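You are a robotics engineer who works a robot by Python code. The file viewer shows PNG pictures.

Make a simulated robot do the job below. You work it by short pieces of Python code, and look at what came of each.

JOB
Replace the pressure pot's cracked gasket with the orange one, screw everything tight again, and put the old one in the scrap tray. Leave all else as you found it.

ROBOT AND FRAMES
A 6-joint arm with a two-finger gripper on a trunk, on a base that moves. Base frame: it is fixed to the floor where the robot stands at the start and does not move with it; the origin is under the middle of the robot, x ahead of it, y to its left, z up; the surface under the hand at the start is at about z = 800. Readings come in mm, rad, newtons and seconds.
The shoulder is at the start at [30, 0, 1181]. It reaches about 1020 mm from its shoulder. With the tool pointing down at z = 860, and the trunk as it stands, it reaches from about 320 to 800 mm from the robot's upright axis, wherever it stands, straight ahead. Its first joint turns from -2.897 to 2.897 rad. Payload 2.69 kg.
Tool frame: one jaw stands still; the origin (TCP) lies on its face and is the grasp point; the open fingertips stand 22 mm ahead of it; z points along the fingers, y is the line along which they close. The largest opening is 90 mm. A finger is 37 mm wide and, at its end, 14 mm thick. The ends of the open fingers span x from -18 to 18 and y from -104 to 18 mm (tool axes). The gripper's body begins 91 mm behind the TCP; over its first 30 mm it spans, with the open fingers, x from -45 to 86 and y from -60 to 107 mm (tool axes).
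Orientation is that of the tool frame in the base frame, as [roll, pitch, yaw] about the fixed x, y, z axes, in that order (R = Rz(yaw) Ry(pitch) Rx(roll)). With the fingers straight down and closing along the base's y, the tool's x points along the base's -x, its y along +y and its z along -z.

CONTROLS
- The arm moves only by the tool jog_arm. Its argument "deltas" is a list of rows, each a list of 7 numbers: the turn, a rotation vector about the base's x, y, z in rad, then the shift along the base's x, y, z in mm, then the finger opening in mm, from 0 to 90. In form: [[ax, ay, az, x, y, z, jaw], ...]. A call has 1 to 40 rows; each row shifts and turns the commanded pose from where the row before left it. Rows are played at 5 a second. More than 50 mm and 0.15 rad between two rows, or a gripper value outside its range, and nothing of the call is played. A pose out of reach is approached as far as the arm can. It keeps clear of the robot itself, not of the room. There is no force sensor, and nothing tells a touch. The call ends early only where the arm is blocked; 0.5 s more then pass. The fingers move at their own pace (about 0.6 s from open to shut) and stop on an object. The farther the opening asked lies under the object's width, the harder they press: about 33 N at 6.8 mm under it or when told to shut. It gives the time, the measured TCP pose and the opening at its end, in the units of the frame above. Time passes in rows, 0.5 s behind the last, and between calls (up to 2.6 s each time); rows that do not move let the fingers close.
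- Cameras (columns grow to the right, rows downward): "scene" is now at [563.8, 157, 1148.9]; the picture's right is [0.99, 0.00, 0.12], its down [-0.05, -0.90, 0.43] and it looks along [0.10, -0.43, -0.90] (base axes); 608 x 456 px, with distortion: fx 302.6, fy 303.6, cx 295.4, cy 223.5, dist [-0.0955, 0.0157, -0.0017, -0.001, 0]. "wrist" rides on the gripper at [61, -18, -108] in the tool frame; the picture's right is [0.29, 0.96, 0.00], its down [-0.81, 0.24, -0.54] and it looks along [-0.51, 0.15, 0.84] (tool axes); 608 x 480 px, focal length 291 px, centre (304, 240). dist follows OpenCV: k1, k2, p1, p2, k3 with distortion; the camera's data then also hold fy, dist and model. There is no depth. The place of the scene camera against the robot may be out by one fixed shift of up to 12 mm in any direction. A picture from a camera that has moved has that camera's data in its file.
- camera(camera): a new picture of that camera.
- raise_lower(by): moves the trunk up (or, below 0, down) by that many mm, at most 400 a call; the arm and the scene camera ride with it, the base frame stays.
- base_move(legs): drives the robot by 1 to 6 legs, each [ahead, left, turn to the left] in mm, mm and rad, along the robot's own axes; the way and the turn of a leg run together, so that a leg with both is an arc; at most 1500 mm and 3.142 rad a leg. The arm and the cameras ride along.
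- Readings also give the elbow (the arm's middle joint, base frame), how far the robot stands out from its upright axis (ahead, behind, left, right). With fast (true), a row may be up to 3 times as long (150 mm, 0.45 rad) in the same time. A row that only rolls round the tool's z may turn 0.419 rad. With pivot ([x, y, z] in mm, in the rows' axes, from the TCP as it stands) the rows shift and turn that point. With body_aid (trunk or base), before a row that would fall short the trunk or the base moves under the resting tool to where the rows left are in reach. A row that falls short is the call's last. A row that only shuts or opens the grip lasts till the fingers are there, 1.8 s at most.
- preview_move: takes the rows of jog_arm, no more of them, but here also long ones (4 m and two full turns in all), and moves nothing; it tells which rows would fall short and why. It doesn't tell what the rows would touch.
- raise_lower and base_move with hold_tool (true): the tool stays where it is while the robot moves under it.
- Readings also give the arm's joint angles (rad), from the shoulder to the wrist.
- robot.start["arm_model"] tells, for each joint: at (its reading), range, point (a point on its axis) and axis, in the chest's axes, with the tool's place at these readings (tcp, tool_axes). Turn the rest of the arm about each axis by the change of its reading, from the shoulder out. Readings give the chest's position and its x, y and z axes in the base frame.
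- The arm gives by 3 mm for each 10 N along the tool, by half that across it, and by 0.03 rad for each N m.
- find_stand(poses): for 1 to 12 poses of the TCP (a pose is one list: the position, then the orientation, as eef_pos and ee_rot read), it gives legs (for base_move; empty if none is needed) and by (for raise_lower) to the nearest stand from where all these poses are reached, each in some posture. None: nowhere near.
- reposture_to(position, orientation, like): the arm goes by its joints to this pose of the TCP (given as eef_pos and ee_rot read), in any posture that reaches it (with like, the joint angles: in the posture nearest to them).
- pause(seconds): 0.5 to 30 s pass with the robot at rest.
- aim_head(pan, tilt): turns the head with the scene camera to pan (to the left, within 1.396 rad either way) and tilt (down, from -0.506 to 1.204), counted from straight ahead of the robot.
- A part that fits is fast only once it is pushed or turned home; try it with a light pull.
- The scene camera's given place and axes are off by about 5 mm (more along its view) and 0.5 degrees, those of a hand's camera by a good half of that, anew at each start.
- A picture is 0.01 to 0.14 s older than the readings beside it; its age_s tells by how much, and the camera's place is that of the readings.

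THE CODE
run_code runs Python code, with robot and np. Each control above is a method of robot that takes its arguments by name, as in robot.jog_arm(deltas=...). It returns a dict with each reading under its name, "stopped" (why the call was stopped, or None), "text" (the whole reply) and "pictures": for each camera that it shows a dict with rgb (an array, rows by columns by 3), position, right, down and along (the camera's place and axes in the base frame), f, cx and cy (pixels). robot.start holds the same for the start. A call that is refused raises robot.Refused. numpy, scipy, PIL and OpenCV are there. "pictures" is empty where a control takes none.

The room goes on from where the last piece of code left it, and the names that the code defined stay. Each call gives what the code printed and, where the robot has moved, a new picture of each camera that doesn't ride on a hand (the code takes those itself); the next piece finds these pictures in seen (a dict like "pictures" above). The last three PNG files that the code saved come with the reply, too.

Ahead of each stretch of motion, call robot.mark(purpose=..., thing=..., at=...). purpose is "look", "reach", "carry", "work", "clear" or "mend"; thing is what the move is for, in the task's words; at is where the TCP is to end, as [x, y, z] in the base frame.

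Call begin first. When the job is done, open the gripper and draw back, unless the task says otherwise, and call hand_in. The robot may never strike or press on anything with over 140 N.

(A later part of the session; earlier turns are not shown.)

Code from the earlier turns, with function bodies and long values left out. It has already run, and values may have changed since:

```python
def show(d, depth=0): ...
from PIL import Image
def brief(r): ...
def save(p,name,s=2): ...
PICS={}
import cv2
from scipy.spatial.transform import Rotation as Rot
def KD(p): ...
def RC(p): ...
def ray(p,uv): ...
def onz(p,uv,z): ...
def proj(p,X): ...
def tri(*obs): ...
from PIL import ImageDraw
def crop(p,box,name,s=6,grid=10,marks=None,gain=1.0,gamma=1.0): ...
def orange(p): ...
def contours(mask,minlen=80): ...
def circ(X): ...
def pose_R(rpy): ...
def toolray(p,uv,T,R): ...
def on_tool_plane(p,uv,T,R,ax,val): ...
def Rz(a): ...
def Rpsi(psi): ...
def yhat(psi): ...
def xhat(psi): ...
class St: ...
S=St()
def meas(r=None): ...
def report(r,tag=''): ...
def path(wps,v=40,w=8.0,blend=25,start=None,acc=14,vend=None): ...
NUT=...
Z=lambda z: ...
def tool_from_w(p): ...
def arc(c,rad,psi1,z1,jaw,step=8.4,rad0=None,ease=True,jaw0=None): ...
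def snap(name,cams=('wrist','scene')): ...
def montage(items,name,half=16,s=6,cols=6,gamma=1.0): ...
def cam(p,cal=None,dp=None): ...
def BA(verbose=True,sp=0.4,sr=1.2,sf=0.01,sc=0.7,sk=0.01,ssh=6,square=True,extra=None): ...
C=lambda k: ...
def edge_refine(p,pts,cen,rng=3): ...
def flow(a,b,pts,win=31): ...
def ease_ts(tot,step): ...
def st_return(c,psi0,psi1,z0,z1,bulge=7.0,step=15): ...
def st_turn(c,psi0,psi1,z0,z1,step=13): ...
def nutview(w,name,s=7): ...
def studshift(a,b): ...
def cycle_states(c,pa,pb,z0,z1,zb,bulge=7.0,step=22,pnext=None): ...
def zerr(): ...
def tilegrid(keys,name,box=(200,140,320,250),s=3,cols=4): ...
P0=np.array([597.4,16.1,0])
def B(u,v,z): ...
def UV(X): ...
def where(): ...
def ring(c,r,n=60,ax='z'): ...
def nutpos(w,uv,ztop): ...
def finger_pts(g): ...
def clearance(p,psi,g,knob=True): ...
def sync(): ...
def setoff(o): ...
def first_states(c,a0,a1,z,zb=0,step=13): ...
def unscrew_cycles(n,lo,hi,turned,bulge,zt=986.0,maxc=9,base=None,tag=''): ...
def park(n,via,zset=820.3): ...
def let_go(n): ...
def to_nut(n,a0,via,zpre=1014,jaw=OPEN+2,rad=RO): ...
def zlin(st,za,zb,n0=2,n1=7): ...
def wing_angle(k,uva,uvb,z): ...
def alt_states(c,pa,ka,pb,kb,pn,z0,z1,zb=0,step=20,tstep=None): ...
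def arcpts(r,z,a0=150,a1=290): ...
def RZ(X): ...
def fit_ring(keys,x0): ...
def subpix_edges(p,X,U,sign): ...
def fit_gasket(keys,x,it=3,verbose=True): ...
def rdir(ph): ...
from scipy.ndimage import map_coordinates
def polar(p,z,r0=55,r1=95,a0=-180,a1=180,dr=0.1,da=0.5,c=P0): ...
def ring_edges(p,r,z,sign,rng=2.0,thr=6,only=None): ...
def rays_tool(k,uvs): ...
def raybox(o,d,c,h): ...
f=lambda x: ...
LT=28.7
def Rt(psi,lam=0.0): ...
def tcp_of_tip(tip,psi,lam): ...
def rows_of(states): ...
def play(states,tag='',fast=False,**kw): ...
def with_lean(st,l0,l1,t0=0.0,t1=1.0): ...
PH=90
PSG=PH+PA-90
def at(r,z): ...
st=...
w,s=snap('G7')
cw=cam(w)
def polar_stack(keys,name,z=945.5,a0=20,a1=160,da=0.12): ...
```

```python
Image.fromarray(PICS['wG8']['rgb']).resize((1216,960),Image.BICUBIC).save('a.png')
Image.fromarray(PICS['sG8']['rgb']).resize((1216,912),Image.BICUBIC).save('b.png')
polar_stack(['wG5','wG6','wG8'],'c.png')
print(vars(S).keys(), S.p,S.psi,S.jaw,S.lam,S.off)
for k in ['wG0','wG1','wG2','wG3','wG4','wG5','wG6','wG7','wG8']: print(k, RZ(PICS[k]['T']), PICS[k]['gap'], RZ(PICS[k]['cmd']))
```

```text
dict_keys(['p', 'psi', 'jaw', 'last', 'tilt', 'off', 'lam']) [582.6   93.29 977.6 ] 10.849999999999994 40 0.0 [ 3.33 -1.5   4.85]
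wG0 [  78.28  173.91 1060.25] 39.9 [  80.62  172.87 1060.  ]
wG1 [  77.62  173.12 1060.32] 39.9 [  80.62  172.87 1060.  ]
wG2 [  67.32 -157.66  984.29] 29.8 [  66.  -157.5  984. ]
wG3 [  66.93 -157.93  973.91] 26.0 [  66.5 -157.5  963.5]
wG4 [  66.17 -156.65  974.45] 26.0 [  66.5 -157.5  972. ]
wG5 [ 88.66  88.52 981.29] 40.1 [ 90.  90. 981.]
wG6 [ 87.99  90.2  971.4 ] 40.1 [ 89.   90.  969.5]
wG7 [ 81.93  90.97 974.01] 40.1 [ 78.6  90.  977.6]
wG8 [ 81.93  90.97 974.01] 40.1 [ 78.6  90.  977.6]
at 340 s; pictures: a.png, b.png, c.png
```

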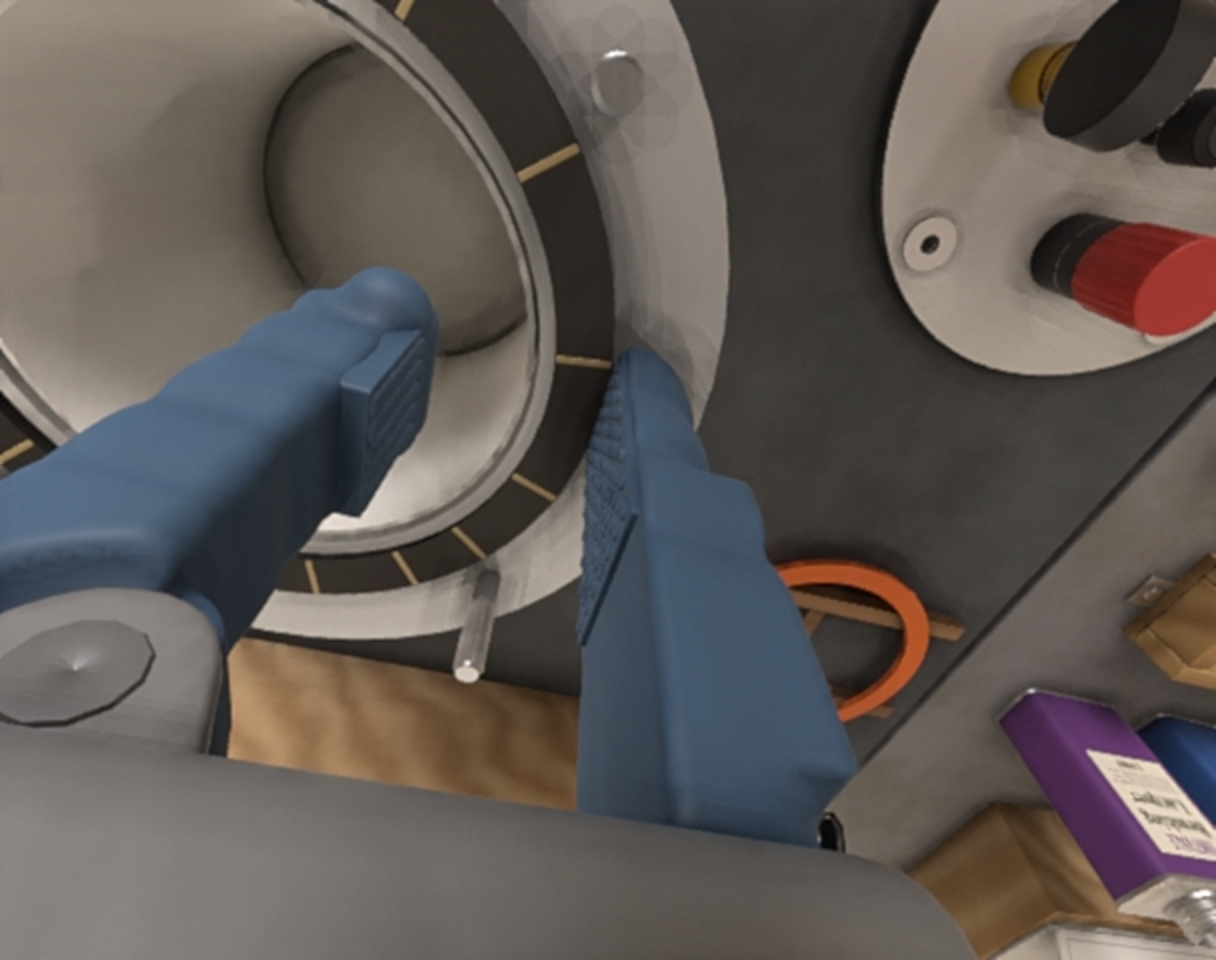

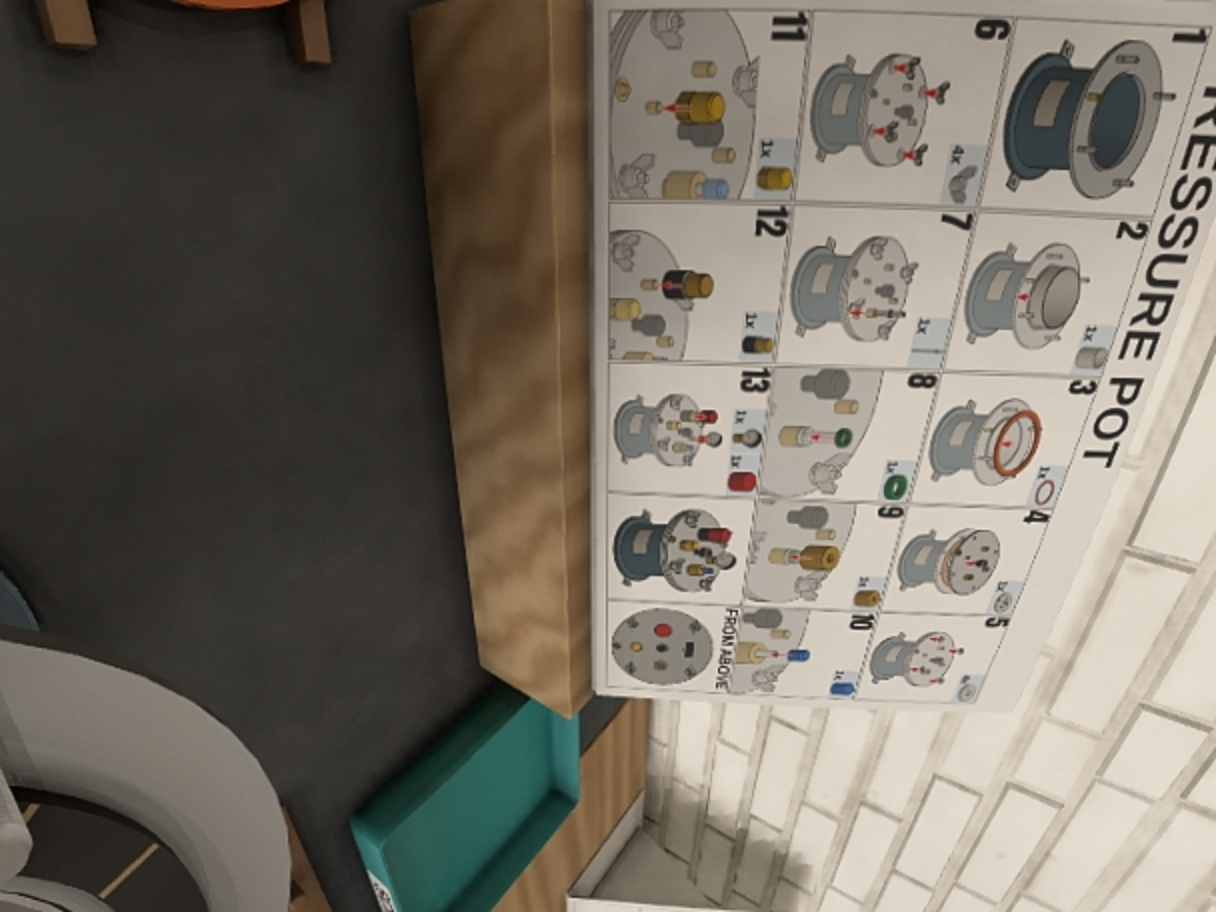

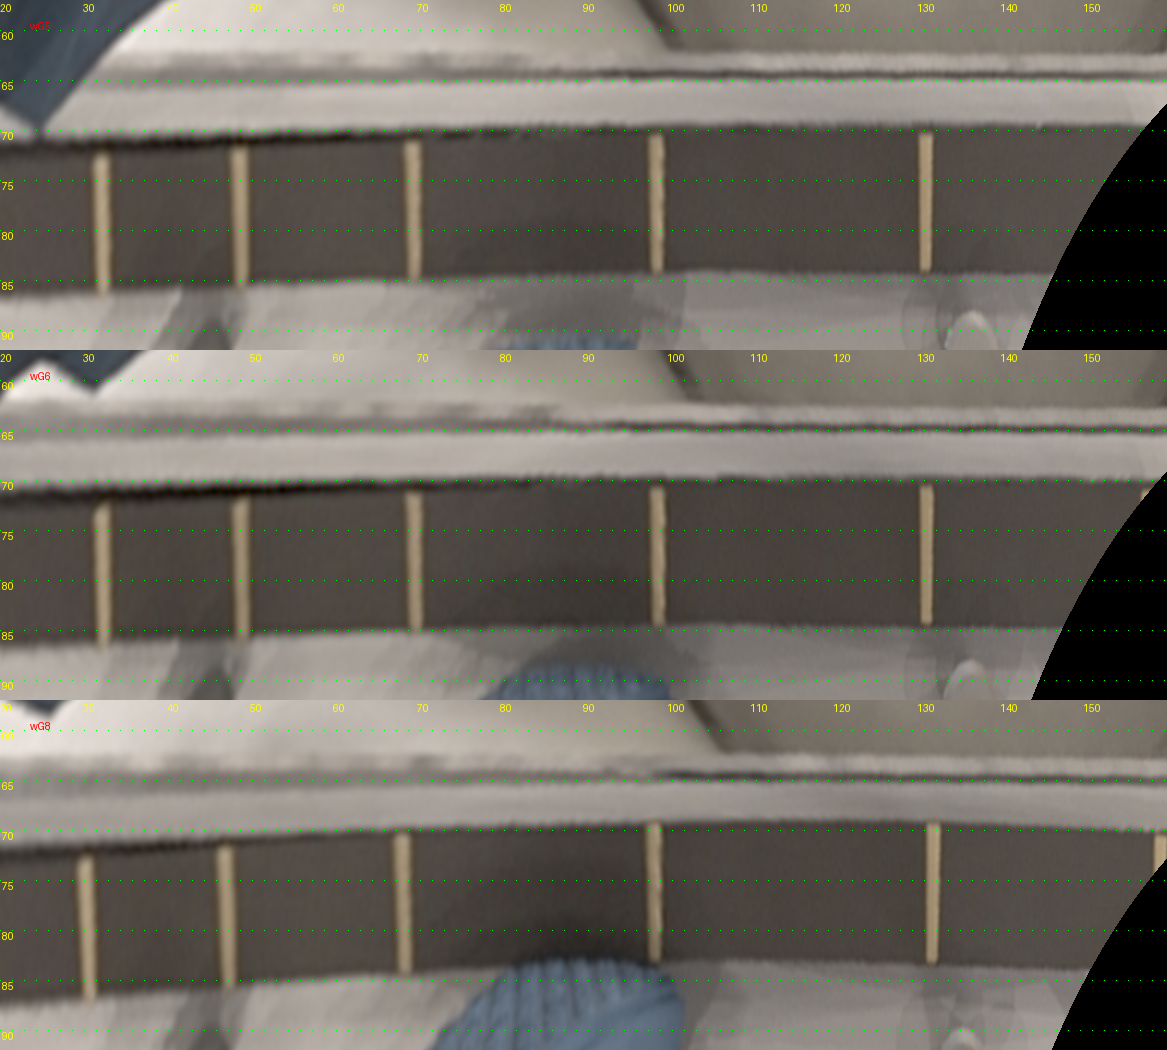

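```python
from scipy.optimize import least_squares
from scipy import ndimage as ndi
def cracks(key,show=None):
    p=C(key); a=p['rgb'].astype(float)
    yel=(a[...,0]-a[...,2]>32)&(a[...,0]>110)&(a[...,1]>0.74*a[...,0])
    lab,n=ndi.label(yel,np.ones((3,3))); out=[]
    for i in range(1,n+1):
        ys,xs=np.nonzero(lab==i)
        if len(xs)<12 or len(xs)>400: continue
        X=onz(p,np.array([xs.mean(),ys.mean()]),947.3); r=RZ(X)
        if not 70<r[0]<86: continue
        m=ndi.binary_dilation(lab==i,iterations=1); ys,xs=np.nonzero(m); w=np.clip(a[ys,xs,0]-a[ys,xs,2]-14,0,None)
        c=np.array([np.average(xs,weights=w),np.average(ys,weights=w)])
        out.append((c,RZ(onz(p,c,947.3)),len(xs)))
    return sorted(out,key=lambda t:t[1][1])
for k in ['wG0','wG5','wG6','wG8']:
    print(k)
    for c in cracks(k): print('  ',c[0].round(1),c[1].round(1),c[2])
```

```text
wG0
   [267.2 146. ] [  77.9 -167.5  947.3] 95
   [224.3 151.2] [  78.4 -143.2  947.3] 90
   [193.6 265. ] [ 79.2 -47.2 947.3] 52
   [227.2 289.7] [ 79.  -16.5 947.3] 45
   [264.6 298.8] [ 78.8  12.3 947.3] 42
   [351.  201.5] [ 79.9 130.9 947.3] 43
   [326.4 168.1] [ 79.6 156.9 947.3] 62
   [297.8 153.7] [ 77.7 175.1 947.3] 76
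wG5
   [ 12.5 209.2] [ 79.9 -47.7 947.3] 119
   [156.1 275.3] [ 81.4  12.  947.3] 60
   [199.7 267.5] [ 78.2  33.1 947.3] 90
   [229.9 254.2] [ 77.4  49.7 947.3] 84
   [260.6 226.6] [ 77.2  70.3 947.3] 99
   [283.4 164.4] [ 77.1  99.2 947.3] 127
   [265.2  66.7] [ 77.3 131.  947.3] 200
wG6
   [  3.3 219.7] [ 76.4 -47.7 947.3] 56
   [149.4 285.9] [ 78.9  12.  947.3] 83
   [195.8 281.1] [ 78.2  33.3 947.3] 87
   [227.1 267.8] [ 77.5  49.8 947.3] 70
   [259.3 239.7] [ 77.5  70.6 947.3] 97
   [281.3 175.8] [ 76.7  99.5 947.3] 114
   [263.1  74.6] [ 77.7 131.2 947.3] 203
wG8
   [  7.3 225. ] [ 82.2 -48.7 947.3] 104
   [155.7 288.2] [ 79.9  10.1 947.3] 87
   [202.1 283.6] [ 78.4  31.3 947.3] 88
   [233.7 270.6] [ 77.3  48.  947.3] 75
   [265.9 242.8] [ 76.4  69.2 947.3] 97
   [284.3 179.4] [ 72.7  99.1 947.3] 61
   [273.2  80.9] [ 76.3 131.9 947.3] 211
   [201.4   3.9] [ 72.3 158.8 947.3] 78
at 340 s; pictures: none, as the robot has not moved
```

```python
robot.mark(purpose='work',thing='cracked gasket',at=[float(v) for v in at(78.6,981)])
st=[(at(78.6,z),PSG,40) for z in (978.6,979.6,980.6)]
play(st,'raise')
snap('G9')
print(RZ(PICS['wG9']['T']), RZ(S.last['eef_pos']))
polar_stack(['wG6','wG8','wG9'],'c.png')
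crop(PICS['wG9'],(130,0,400,340),'a.png',s=3,grid=0,gamma=0.7)
```

```text
raise t=340.7 cmd=[582.6   93.29 980.6 ] psi=10.8 | meas=[581.8  98.  975.6] d=[-0.8   4.71 -5.  ] dpsi=0.01 lean=[-0.07  0.66] gap=40.1 q7=0.075 stop=None
  snap G9 T [580.75  96.3  974.22] d [-1.85  3.   -6.38] lean [-0.03  0.48]
[ 81.91  90.88 974.22] [ 83.37  89.93 975.6 ]
at 341 s; pictures: scene, c.png, a.png
```

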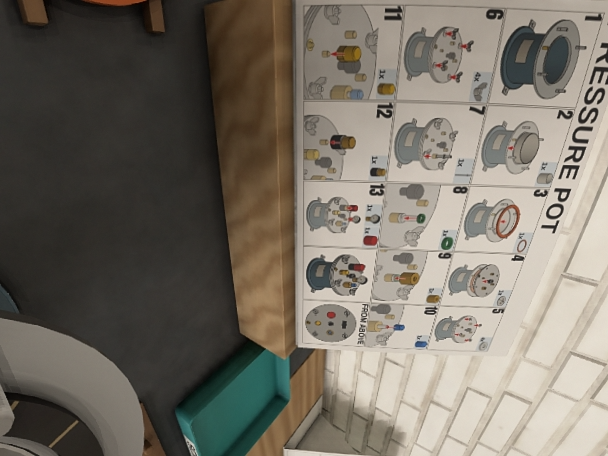

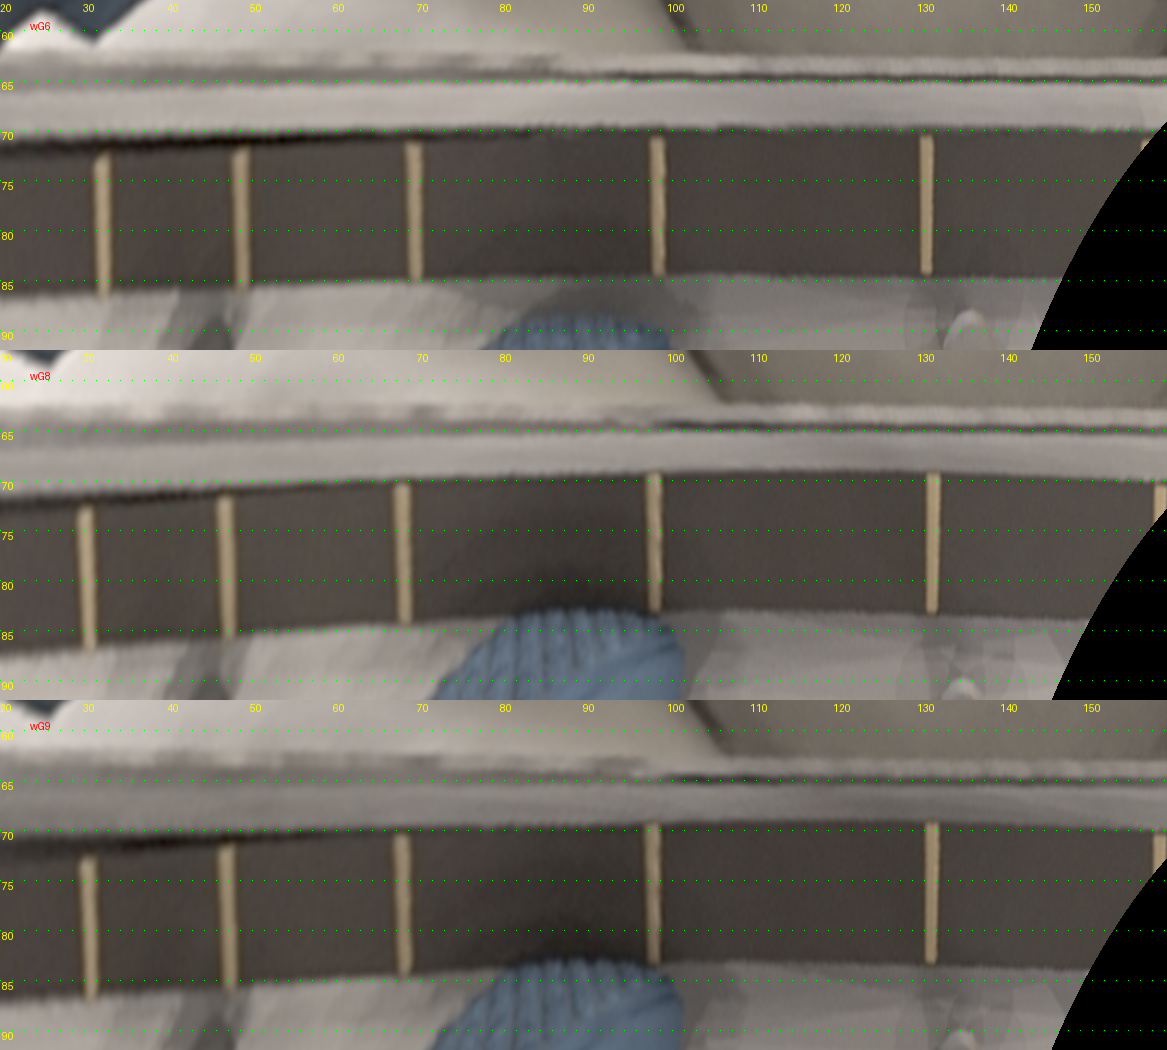

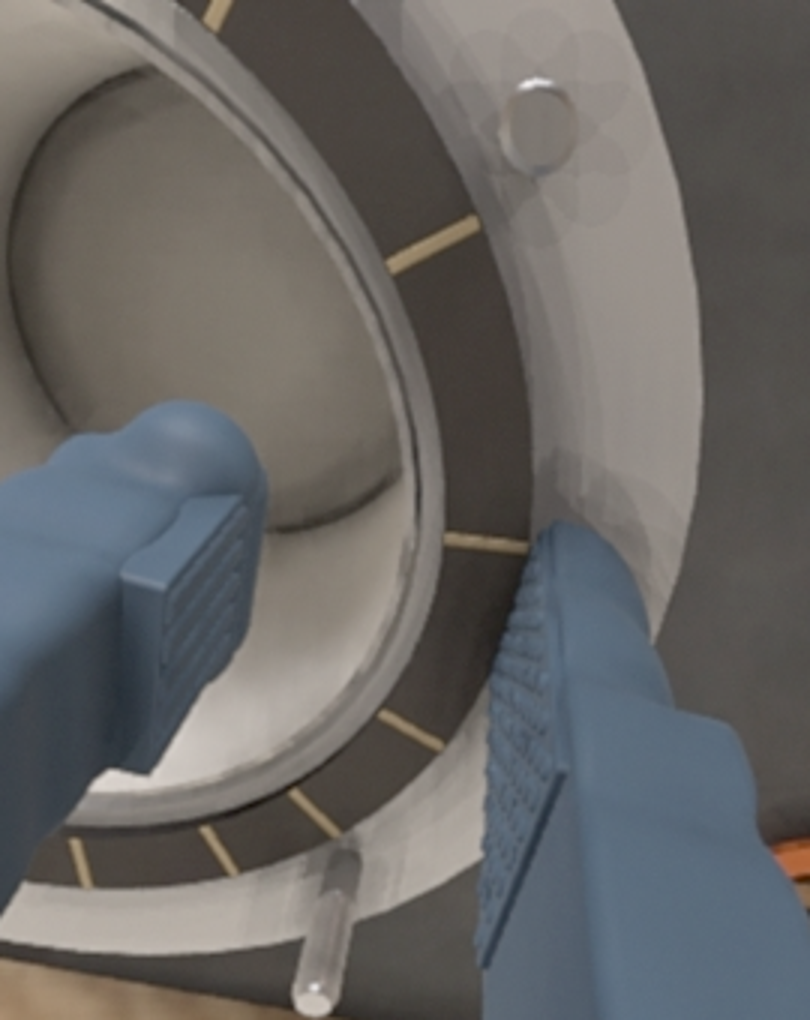

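```python
ims=[]
for k in ['wG6','wG9']:
    im=Image.fromarray(polar(C(k),944.5,a0=-10,a1=170,da=0.16,r0=55,r1=115,dr=0.12)); d=ImageDraw.Draw(im)
    for r_ in range(60,115,5):
        for x_ in range(0,im.width,12): d.point([(x_,(r_-55)/0.12)],fill=(0,255,0))
        d.text((2,(r_-55)/0.12),str(r_),fill=(255,255,0))
    ims.append(np.array(im))
Image.fromarray(np.concatenate(ims)).save('a.png')
```

```text
at 341 s; pictures: a.png
```

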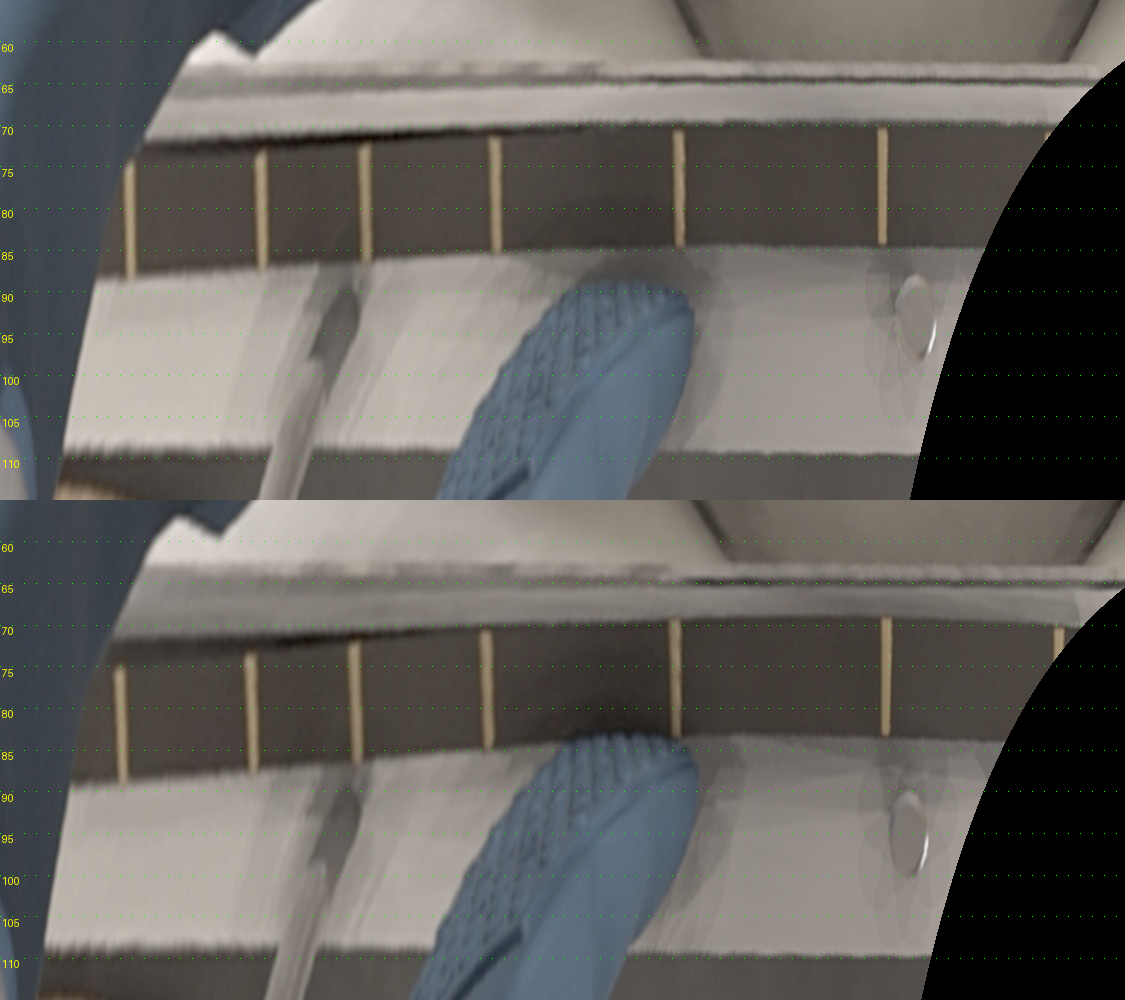

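```python
robot.mark(purpose='work',thing='cracked gasket',at=[float(v) for v in at(79,984)])
st=[(at(r,z),PSG,40) for r,z in ((78.7,981.6),(78.8,982.6),(79,983.6))]
play(st,'raise')
snap('G10')
print(RZ(PICS['wG10']['T']), RZ(S.last['eef_pos']))
def polar2(keys,name,z=944.5,a0=-10,a1=170,r0=55,r1=115):
    ims=[]
    for k in keys:
        im=Image.fromarray(polar(C(k),z,a0=a0,a1=a1,da=(a1-a0)/1125,r0=r0,r1=r1,dr=0.12)); d=ImageDraw.Draw(im)
        for r_ in range(r0+5,r1,5):
            for x_ in range(0,im.width,12): d.point([(x_,(r_-r0)/0.12)],fill=(0,255,0))
            d.text((2,(r_-r0)/0.12),str(r_),fill=(255,255,0))
        for a_ in range(a0,a1,10): d.text(((a_-a0)/(a1-a0)*1125,2),str(a_),fill=(255,255,0))
        ims.append(np.array(im))
    Image.fromarray(np.concatenate(ims)).save(name)
polar2(['wG9','wG10'],'c.png')
crop(PICS['wG10'],(130,0,400,340),'a.png',s=3,grid=0,gamma=0.7)
```

```text
raise t=341.7 cmd=[582.53  93.69 983.6 ] psi=10.8 | meas=[578.6  95.7 983.4] d=[-3.93  2.01 -0.2 ] dpsi=0.01 lean=[-0.12  0.3 ] gap=40.1 q7=0.093 stop=None
  snap G10 T [578.53  92.67 982.41] d [-4.   -1.02 -1.19] lean [-0.12  0.24]
[ 78.86  92.99 982.41] [ 81.79  92.44 983.4 ]
at 342 s; pictures: scene, c.png, a.png
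```

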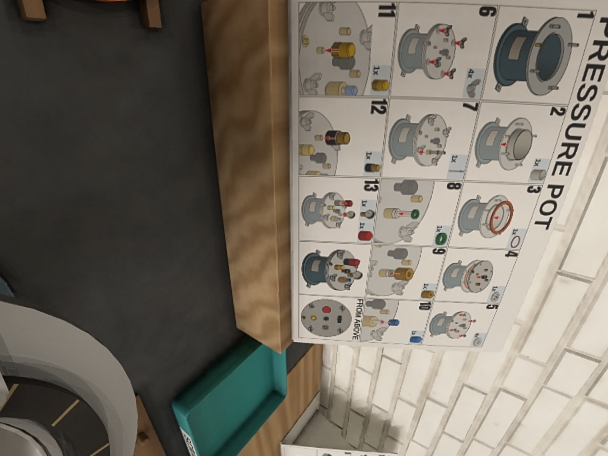

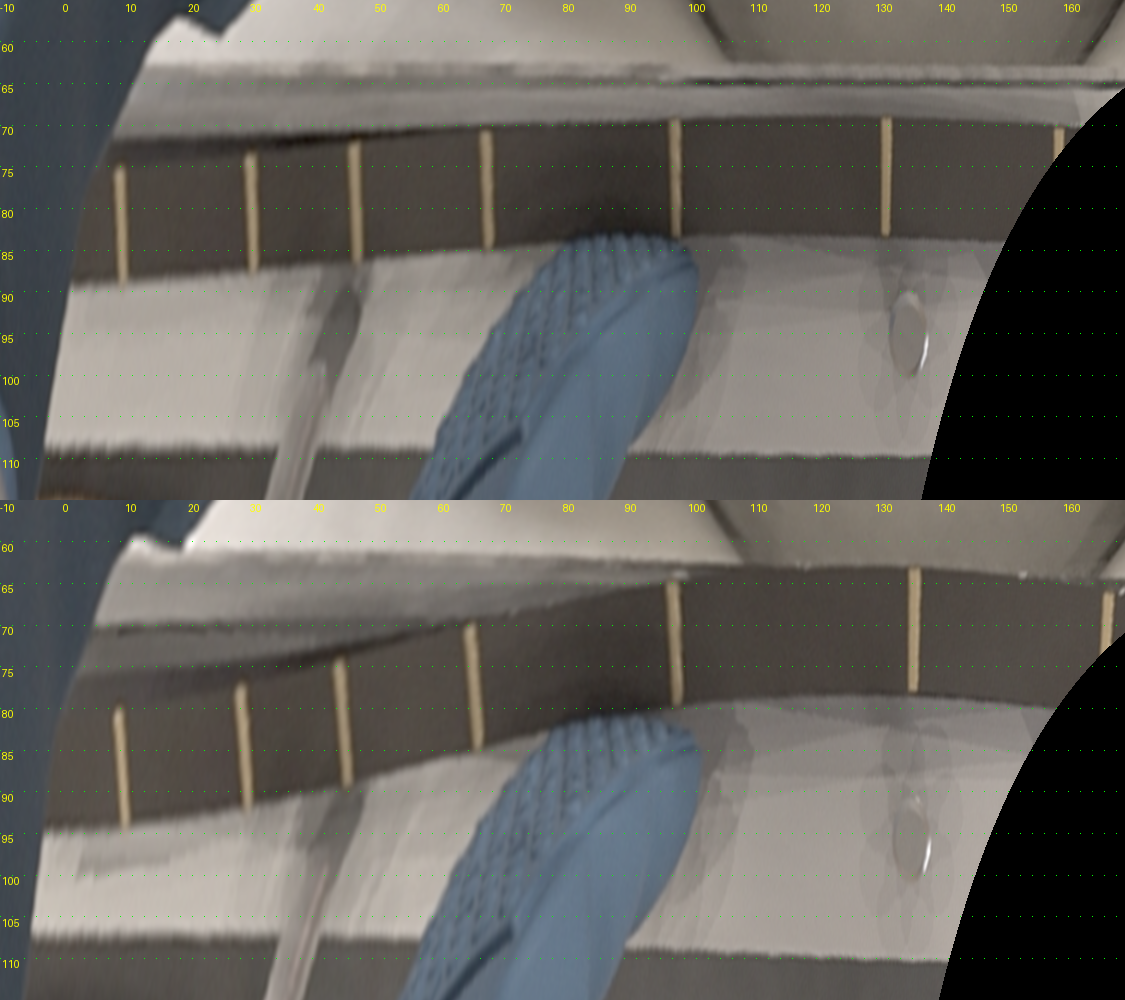

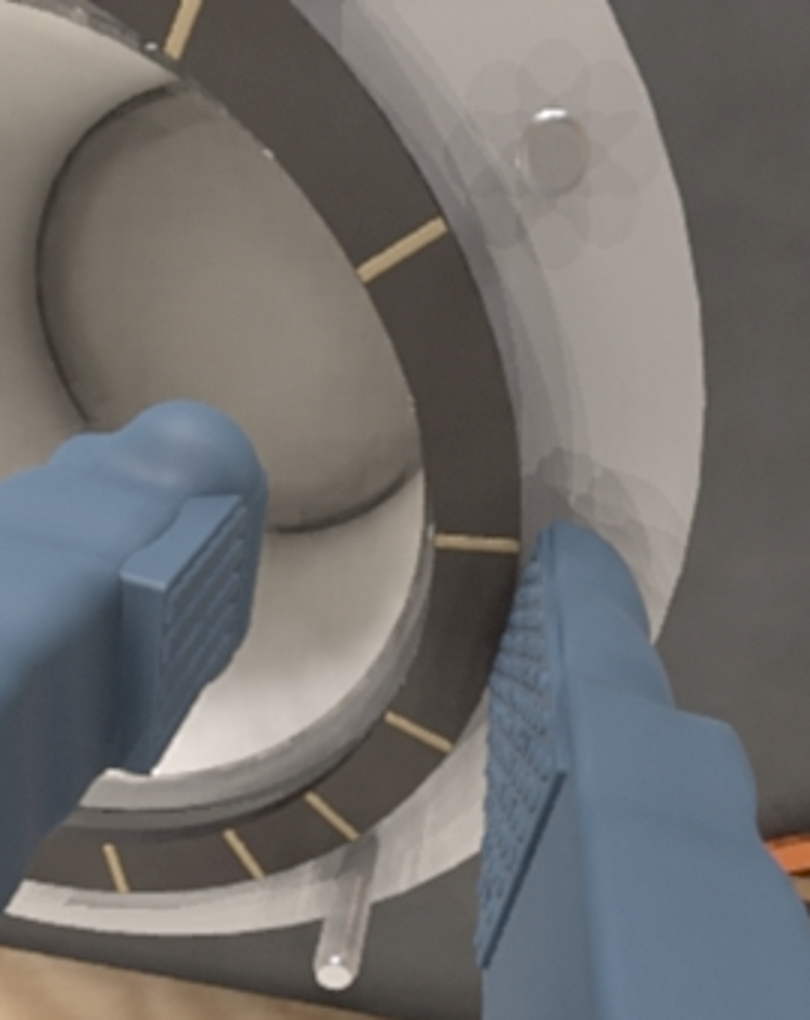

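```python
snap('G11')
r=robot.pause(seconds=0.5) if False else None
print(RZ(PICS['wG11']['T']))
polar2(['wG10','wG11'],'c.png')
Image.fromarray((255*(PICS['wG11']['rgb']/255.)**0.7).astype(np.uint8)).resize((1216,960),Image.BICUBIC).save('a.png')
crop(PICS['sG11'],(0,280,200,456),'b.png',s=5,grid=20,gamma=0.7)
```

```text
snap G11 T [578.53  92.67 982.41] d [-4.   -1.02 -1.19] lean [-0.12  0.24]
[ 78.86  92.99 982.41]
at 342 s; pictures: c.png, a.png, b.png
```

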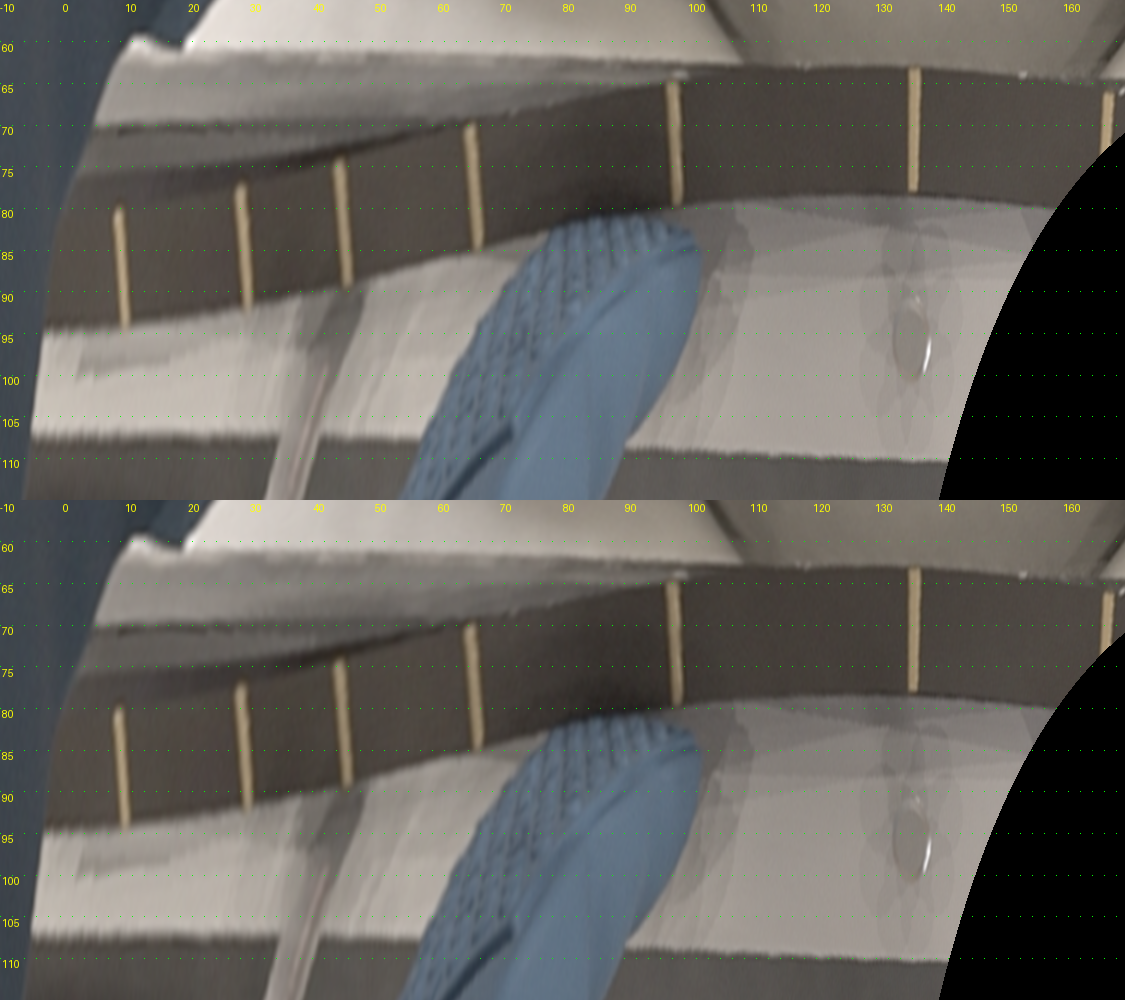

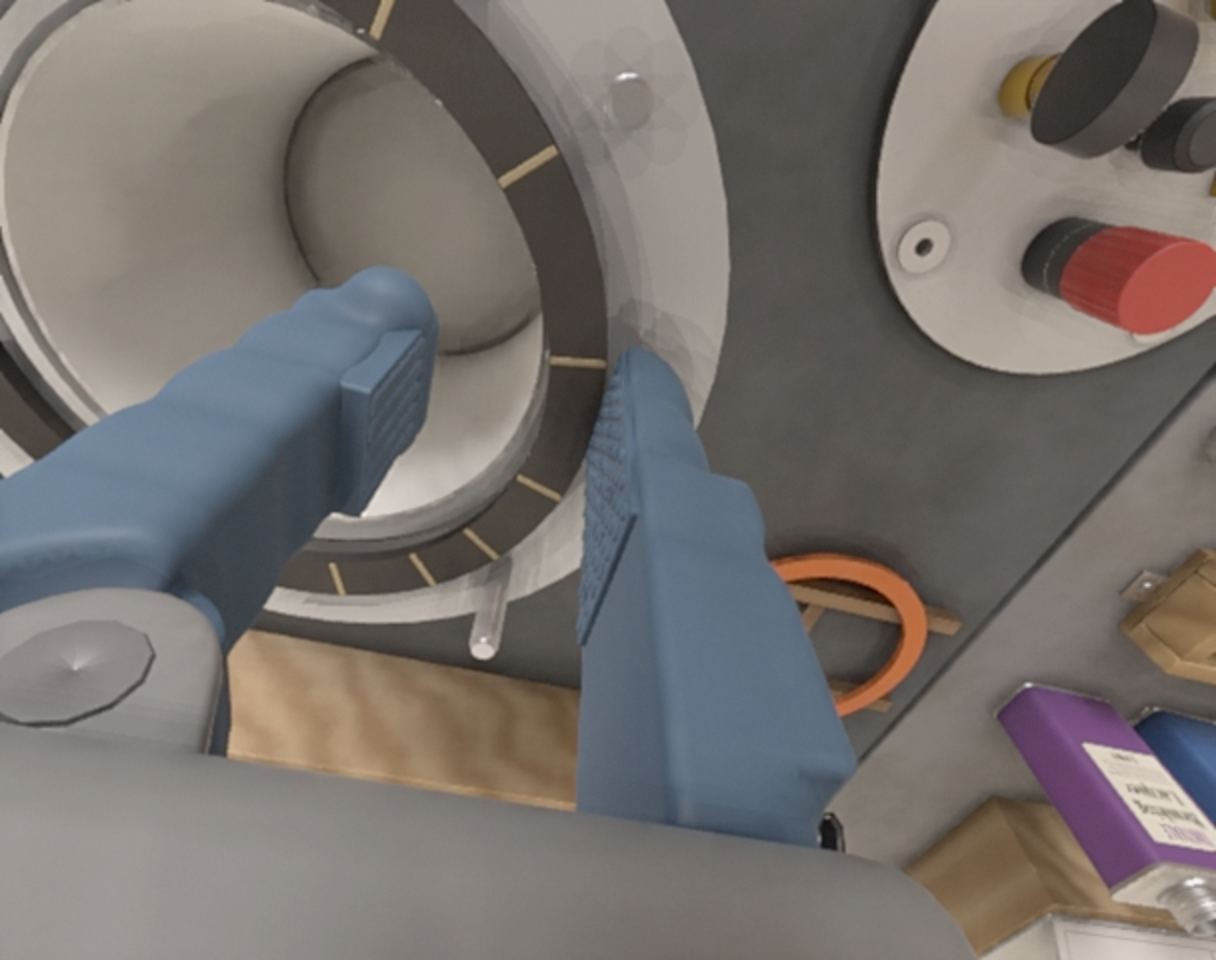

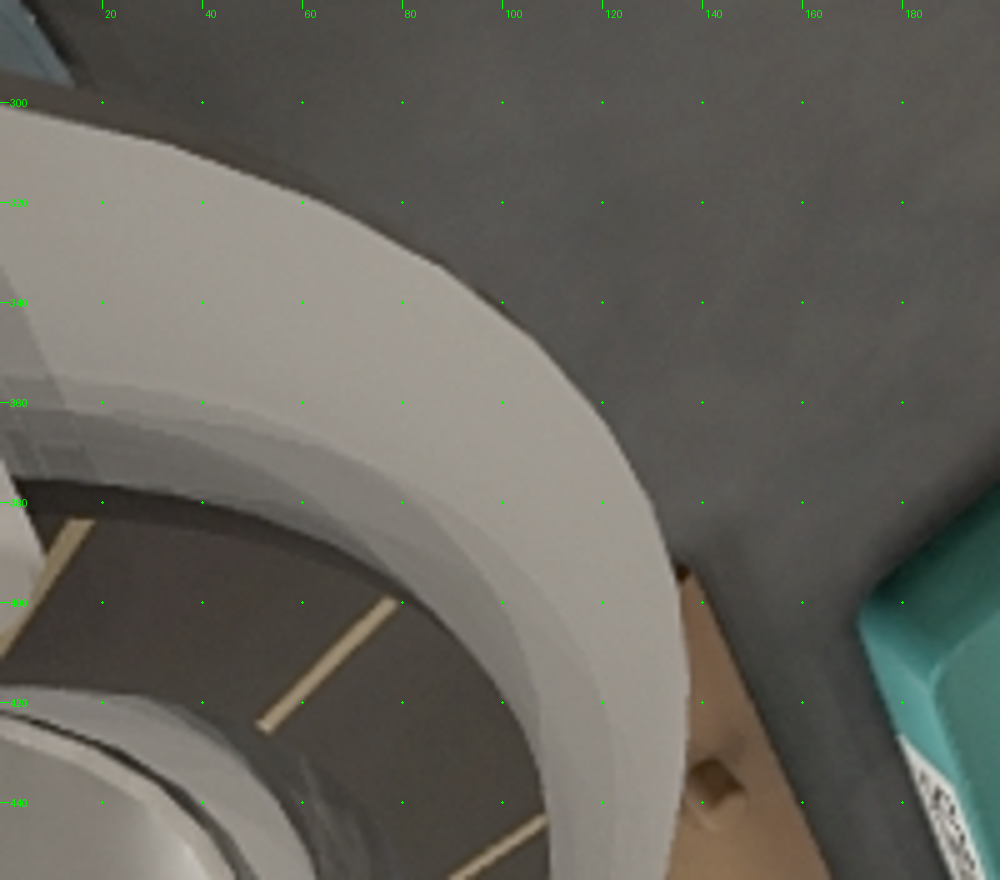

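```python
def edge_pts(p,Xs,Us,sign,rng=3.0,thr=4,chan=None):
    g=cv2.GaussianBlur(cv2.cvtColor(p['rgb'],cv2.COLOR_RGB2GRAY).astype(np.float32),(0,0),0.4) if chan is None else chan
    a=p['rgb'].astype(float); out=[]; h,w_=g.shape
    for X,U in zip(Xs,Us):
        v=X-p['position']
        if v@p['along']<0.5*np.linalg.norm(v): continue
        t=np.arange(-rng,rng+.01,0.05); uv=proj(p,X+np.outer(t,U))
        if uv.min()<2 or uv[:,0].max()>w_-3 or uv[:,1].max()>h-3: continue
        col=a[uv[:,1].round().astype(int),uv[:,0].round().astype(int)]
        if chan is None and ((col[:,0]-col[:,2]>28).any() or (col[:,2]-col[:,0]>8).any()): continue
        val=map_coordinates(g,[uv[:,1],uv[:,0]],order=3); d=np.gradient(val)*sign/0.05; i=np.argmax(d)
        if d[i]>thr and 2<i<len(t)-3: out.append(uv[i])
    return np.array(out).reshape(-1,2)
def circ(r,z,angs,c=None):
    c=P0 if c is None else c
    U=np.array([rdir(a) for a in angs]); return c+U*r+Z(z),U
# crack ends by hand tools
def crack_ends(p,uv0,R=22):
    a=p['rgb'].astype(float); y=np.clip(a[...,0]-a[...,2]-18,0,None)*(a[...,0]>95)
    m=y>8; lab,n=ndi.label(m,np.ones((3,3))); ys,xs=np.nonzero(m); i=np.argmin(np.hypot(xs-uv0[0],ys-uv0[1])); l=lab[ys[i],xs[i]]
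    ys,xs=np.nonzero(ndi.binary_dilation(lab==l)); w=y[ys,xs]; P=np.c_[xs,ys].astype(float); c=np.average(P,0,weights=w)
    Cv=np.cov((P-c).T,aweights=w); ev,V=np.linalg.eigh(Cv); d=V[:,1]; L=np.sqrt(3*ev[1])
    return c,d,L
for k,pts in (('wG6',[(149,286),(196,281),(227,268),(259,240),(281,176),(263,75)]),('wG11',[(168,289),(211,285),(241,272),(269,244),(288,181),(264,83)])):
    for q in pts:
        c,d,L=crack_ends(PICS[k],q); print(k,c.round(2),d.round(2),round(L,1),RZ(onz(C(k),c,947.8)).round(1))
```

```text
wG6 [149.42 286.  ] [0.28 0.96] 8.6 [ 78.6  12.2 947.8]
wG6 [195.84 281.17] [0.56 0.83] 9.6 [ 77.9  33.5 947.8]
wG6 [227.38 267.83] [-0.72 -0.69] 10.4 [ 77.4  50.2 947.8]
wG6 [259.24 239.73] [-0.87 -0.5 ] 11.9 [ 77.4  70.8 947.8]
wG6 [282.4  176.08] [-0.99 -0.11] 12.8 [ 77.3  99.6 947.8]
wG6 [263.13  74.6 ] [-0.88  0.47] 16.4 [ 77.8 131.2 947.8]
wG11 [168.25 289.56] [0.33 0.95] 8.2 [ 84.2  10.6 947.8]
wG11 [210.84 284.43] [0.59 0.81] 9.1 [ 82.   30.4 947.8]
wG11 [239.82 271.27] [-0.74 -0.67] 9.9 [ 79.4  46.3 947.8]
wG11 [268.66 243.25] [-0.89 -0.46] 11.5 [ 75.9  67.3 947.8]
wG11 [285.58 180.23] [-1.   -0.04] 11.4 [ 70.6  99.  947.8]
wG11 [263.23  82.76] [-0.84  0.53] 15.9 [ 71.  136.2 947.8]
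at 342 s; pictures: none, as the robot has not moved
```

```python
def ring_model_fit(p,cr_uv,cr_az,x0,ri=70.3,ro=85.3,rc=77.6,it=3,angs=np.arange(-60,200,3.)):
    x=np.array(x0,float)   # centre xyz (top face), rotvec(mrad)
    def W(x,r,a):
        U=np.array([rdir(t) for t in np.atleast_1d(a)])@Rot.from_rotvec(x[3:]/1000).as_matrix().T
        return x[:3]+U*r,U
    def plane(x,uv):
        n=Rot.from_rotvec(x[3:]/1000).as_matrix()[:,2]; A=onz(p,uv,0.0); o=np.array(p['position']); d=A-o
        t=((x[:3]-o)@n)/(d@n); return o+d*t[:,None]
    E=[]
    for i in range(it+1):
        def f(x):
            out=[(proj(p,W(x,rc,cr_az)[0])-cr_uv).ravel()]
            for r_,e in E: out.append((np.linalg.norm(plane(x,e)-x[:3],axis=1)-r_)*0.7)
            return np.concatenate(out)
        o=least_squares(f,x,loss='cauchy',f_scale=0.6); x=o.x
        if i==it: break
        E=[]
        for r_,sg in ((ro,1),(ri,-1)):
            X,U=W(x,r_,angs); ok=((X-p['position'])*U).sum(1)*sg>0
            e=edge_pts(p,X[ok],U[ok],sg,rng=2.0,thr=8)
            if len(e): E.append((r_,e))
    res=f(x); return x,res,E
def cam_fit_pot(key,studs,it=3,prior=(1.5,6.0)):
    P=PICS[key]; dp=np.zeros(6)
    for _ in range(it):
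        p=cam(P,dp=dp); X,U=circ(109.6,942.8,np.arange(-180,180,3.)); ok=((X-p['position'])*U).sum(1)>5
        e=edge_pts(p,X[ok],U[ok],-1,rng=3.5,thr=10)
        def f(dp):
            p=cam(P,dp=dp); out=[(np.hypot(*(onz(p,e,942.8)[:,:2]-P0[:2]).T)-109.6)*0.6]
            for n,uv in studs.items(): out.append((proj(p,np.r_[NUT[n][:2],979.5])-uv)*1.0)
            out.append(dp[:3]/prior[0]); out.append(dp[3:]/prior[1]); return np.concatenate(out)
        o=least_squares(f,dp,loss='cauchy',f_scale=0.7); dp=o.x
    print(key,'dp',dp.round(2),len(e),'res',o.fun[-6-2*len(studs):-6].round(1),np.abs(o.fun[:len(e)]).mean().round(2)); P['dp']=dp; return dp
for k in ('wG6','wG11'):
    PICS[k].pop('dp',None)
    print(k,[proj(C(k),np.r_[NUT[n][:2],979.5]).round(1) for n in ('NL','FL')])
a=crop(PICS['wG6'],(200,300,260,360),None,s=8);b=crop(PICS['wG6'],(270,5,330,65),None,s=8);c=crop(PICS['wG11'],(210,295,270,355),None,s=8);d=crop(PICS['wG11'],(285,20,345,80),None,s=8)
Image.fromarray(np.vstack([np.hstack([a,b]),np.hstack([c,d])])).save('a.png')
```

```text
wG6 [array([290. ,  30.6]), array([222.8, 333.9])]
wG11 [array([315.9,  56.6]), array([242.5, 326.3])]
at 342 s; pictures: a.png
```

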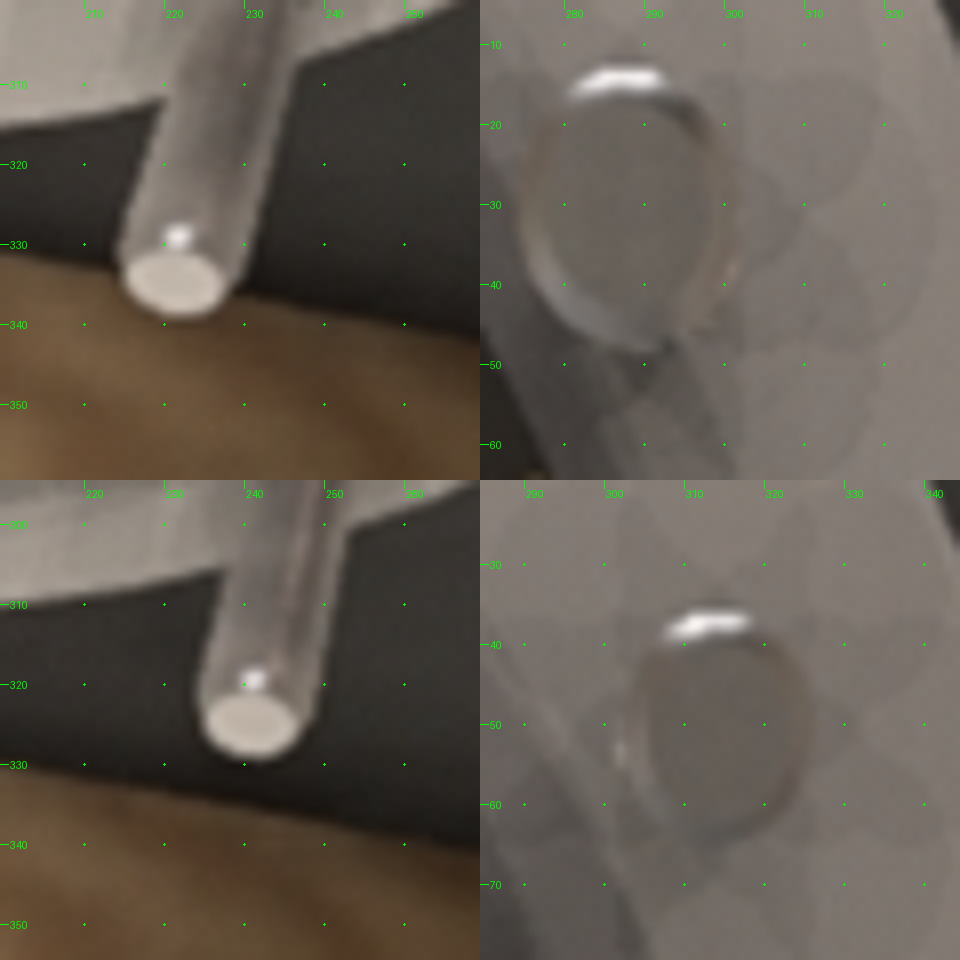

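```python
cam_fit_pot('wG6',{'NL':np.array([288.3,30.3]),'FL':np.array([221.3,334.8])})
cam_fit_pot('wG11',{'NL':np.array([314.8,51.0]),'FL':np.array([240.8,325.1])})
uv6=np.array([crack_ends(PICS['wG6'],q)[0] for q in [(149,286),(196,281),(227,268),(259,240),(281,176),(263,75)]]); uv6[4]=[282.6,176.0]
uv11=np.array([crack_ends(PICS['wG11'],q)[0] for q in [(168,289),(211,285),(241,272),(269,244),(288,181),(264,83)]]); uv11[4]=[288.3,180.4]
RA=np.array([RZ(onz(C('wG6'),c,947.5)) for c in uv6]); print(RA.round(1))
CRAZ=RA[:,1]
x6,res,E=ring_model_fit(C('wG6'),uv6,CRAZ,np.r_[P0[:2],947.5,0,0,0]); print(UV(x6[:3]),x6[3:],np.abs(res).mean(),res[:12].round(1),[(r,len(e)) for r,e in E])
x11,res,E=ring_model_fit(C('wG11'),uv11,CRAZ,np.r_[P0[:2],950,0,0,0]); print(UV(x11[:3]),x11[3:],np.abs(res).mean(),res[:12].round(1),[(r,len(e)) for r,e in E])
def ringpt(x,r,a): return x[:3]+Rot.from_rotvec(x[3:]/1000).as_matrix()@rdir(a)*r
for a in (0,45,90,110,135,180,270): print(a,RZ(ringpt(x6,85.3,a)).round(1),RZ(ringpt(x11,85.3,a)).round(1))
for k in ('wG6','wG11'):
    P=PICS[k]; p0=cam(P,dp=np.zeros(6)); p1=C(k); Rr=Rot.from_rotvec(P['dp'][3:]/1000).as_matrix()
    tip=P['T']+P['R']@[0,0,LT]; tip=p1['position']+Rr@(tip-p0['position']); print(k,'tip',RZ(tip))
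```

```text
wG6 dp [-0.05  0.38 -0.74 -0.08  1.01  0.53] 33 res [ 0.2 -0.1  0.2  0.4] 0.13
wG11 dp [ 1.12  1.04 -0.76 -0.11 -0.62  0.93] 35 res [0.2 0.  0.3 0.3] 0.09
[[ 78.   12.8 947.5]
 [ 77.7  34.1 947.5]
 [ 77.4  50.8 947.5]
 [ 77.6  71.2 947.5]
 [ 77.8  99.8 947.5]
 [ 78.2 131.  947.5]]
[ -0.35  -0.05 948.11] [-13.55   5.11  -3.01] 0.21626397377750603 [-0.5 -1.2 -0.2 -1.   0.1 -0.7 -0.1 -0.8 -0.4 -0.5 -1.1  0.4] [(85.3, 30), (70.3, 20)]
[  3.37  -4.33 953.13] [53.36 37.49 60.25] 0.27184663377771384 [-0.8 -1.4 -0.5 -0.8  0.  -0.5  0.2 -0.3 -0.1 -0.3  0.1  0.1] [(85.3, 25), (70.3, 24)]
0 [ 84.9  -0.2 947.5] [ 88.5   0.6 951. ]
45 [ 85.   45.  946.9] [ 84.4  44.8 955.3]
90 [ 85.2  90.1 947.1] [ 80.7  91.2 958.3]
110 [ 85.4 110.1 947.3] [ 79.8 112.5 958.7]
135 [ 85.5 135.  947.8] [ 79.8 139.2 958.3]
180 [ 85.7 179.9 948.8] [  82.3 -173.4  955.3]
270 [ 85.3 -90.4 949.2] [ 89.7 -84.6 948. ]
wG6 tip [ 88.33  90.14 941.9 ]
wG11 tip [ 79.76  92.01 952.98]
at 342 s; pictures: none, as the robot has not moved
```

```python
AZ=23.7
A0=S.p+Rt(S.psi,0)@[0,0,AZ]
def stA(A,psi,jaw,lam): return (A-Rt(psi,lam)@[0,0,AZ],psi,jaw,lam)
n=7; st=[]
for i in range(1,n+1):
    t=i/n; t=t*t*(3-2*t)
    st.append(stA(A0-rdir(94)*1.5*min(1,i/2),PSG+4.2*t,40-19*i/n,16*t))
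print(robot.preview_move(deltas=rows_of(st))['text'][:300])
robot.mark(purpose='reach',thing='cracked gasket',at=[float(v) for v in st[-1][0]])
play(st,'lean')
snap('G12')
Image.fromarray((255*(PICS['wG12']['rgb']/255.)**0.7).astype(np.uint8)).resize((1216,960),Image.BICUBIC).save('a.png')
polar2(['wG11','wG12'],'c.png')
```

```text
every row is in reach
lean t=343.3 cmd=[584.61  85.93 982.68] psi=15.0 | meas=[581.9  87.5 984.1] d=[-2.71  1.57  1.42] dpsi=-0.15 lean=[-4.48 15.68] gap=21.1 q7=-0.579 stop=None
  snap G12 T [580.    88.01 982.29] d [-4.61  2.08 -0.39] lean [-4.51 15.76]
at 343 s; pictures: scene, a.png, c.png
```

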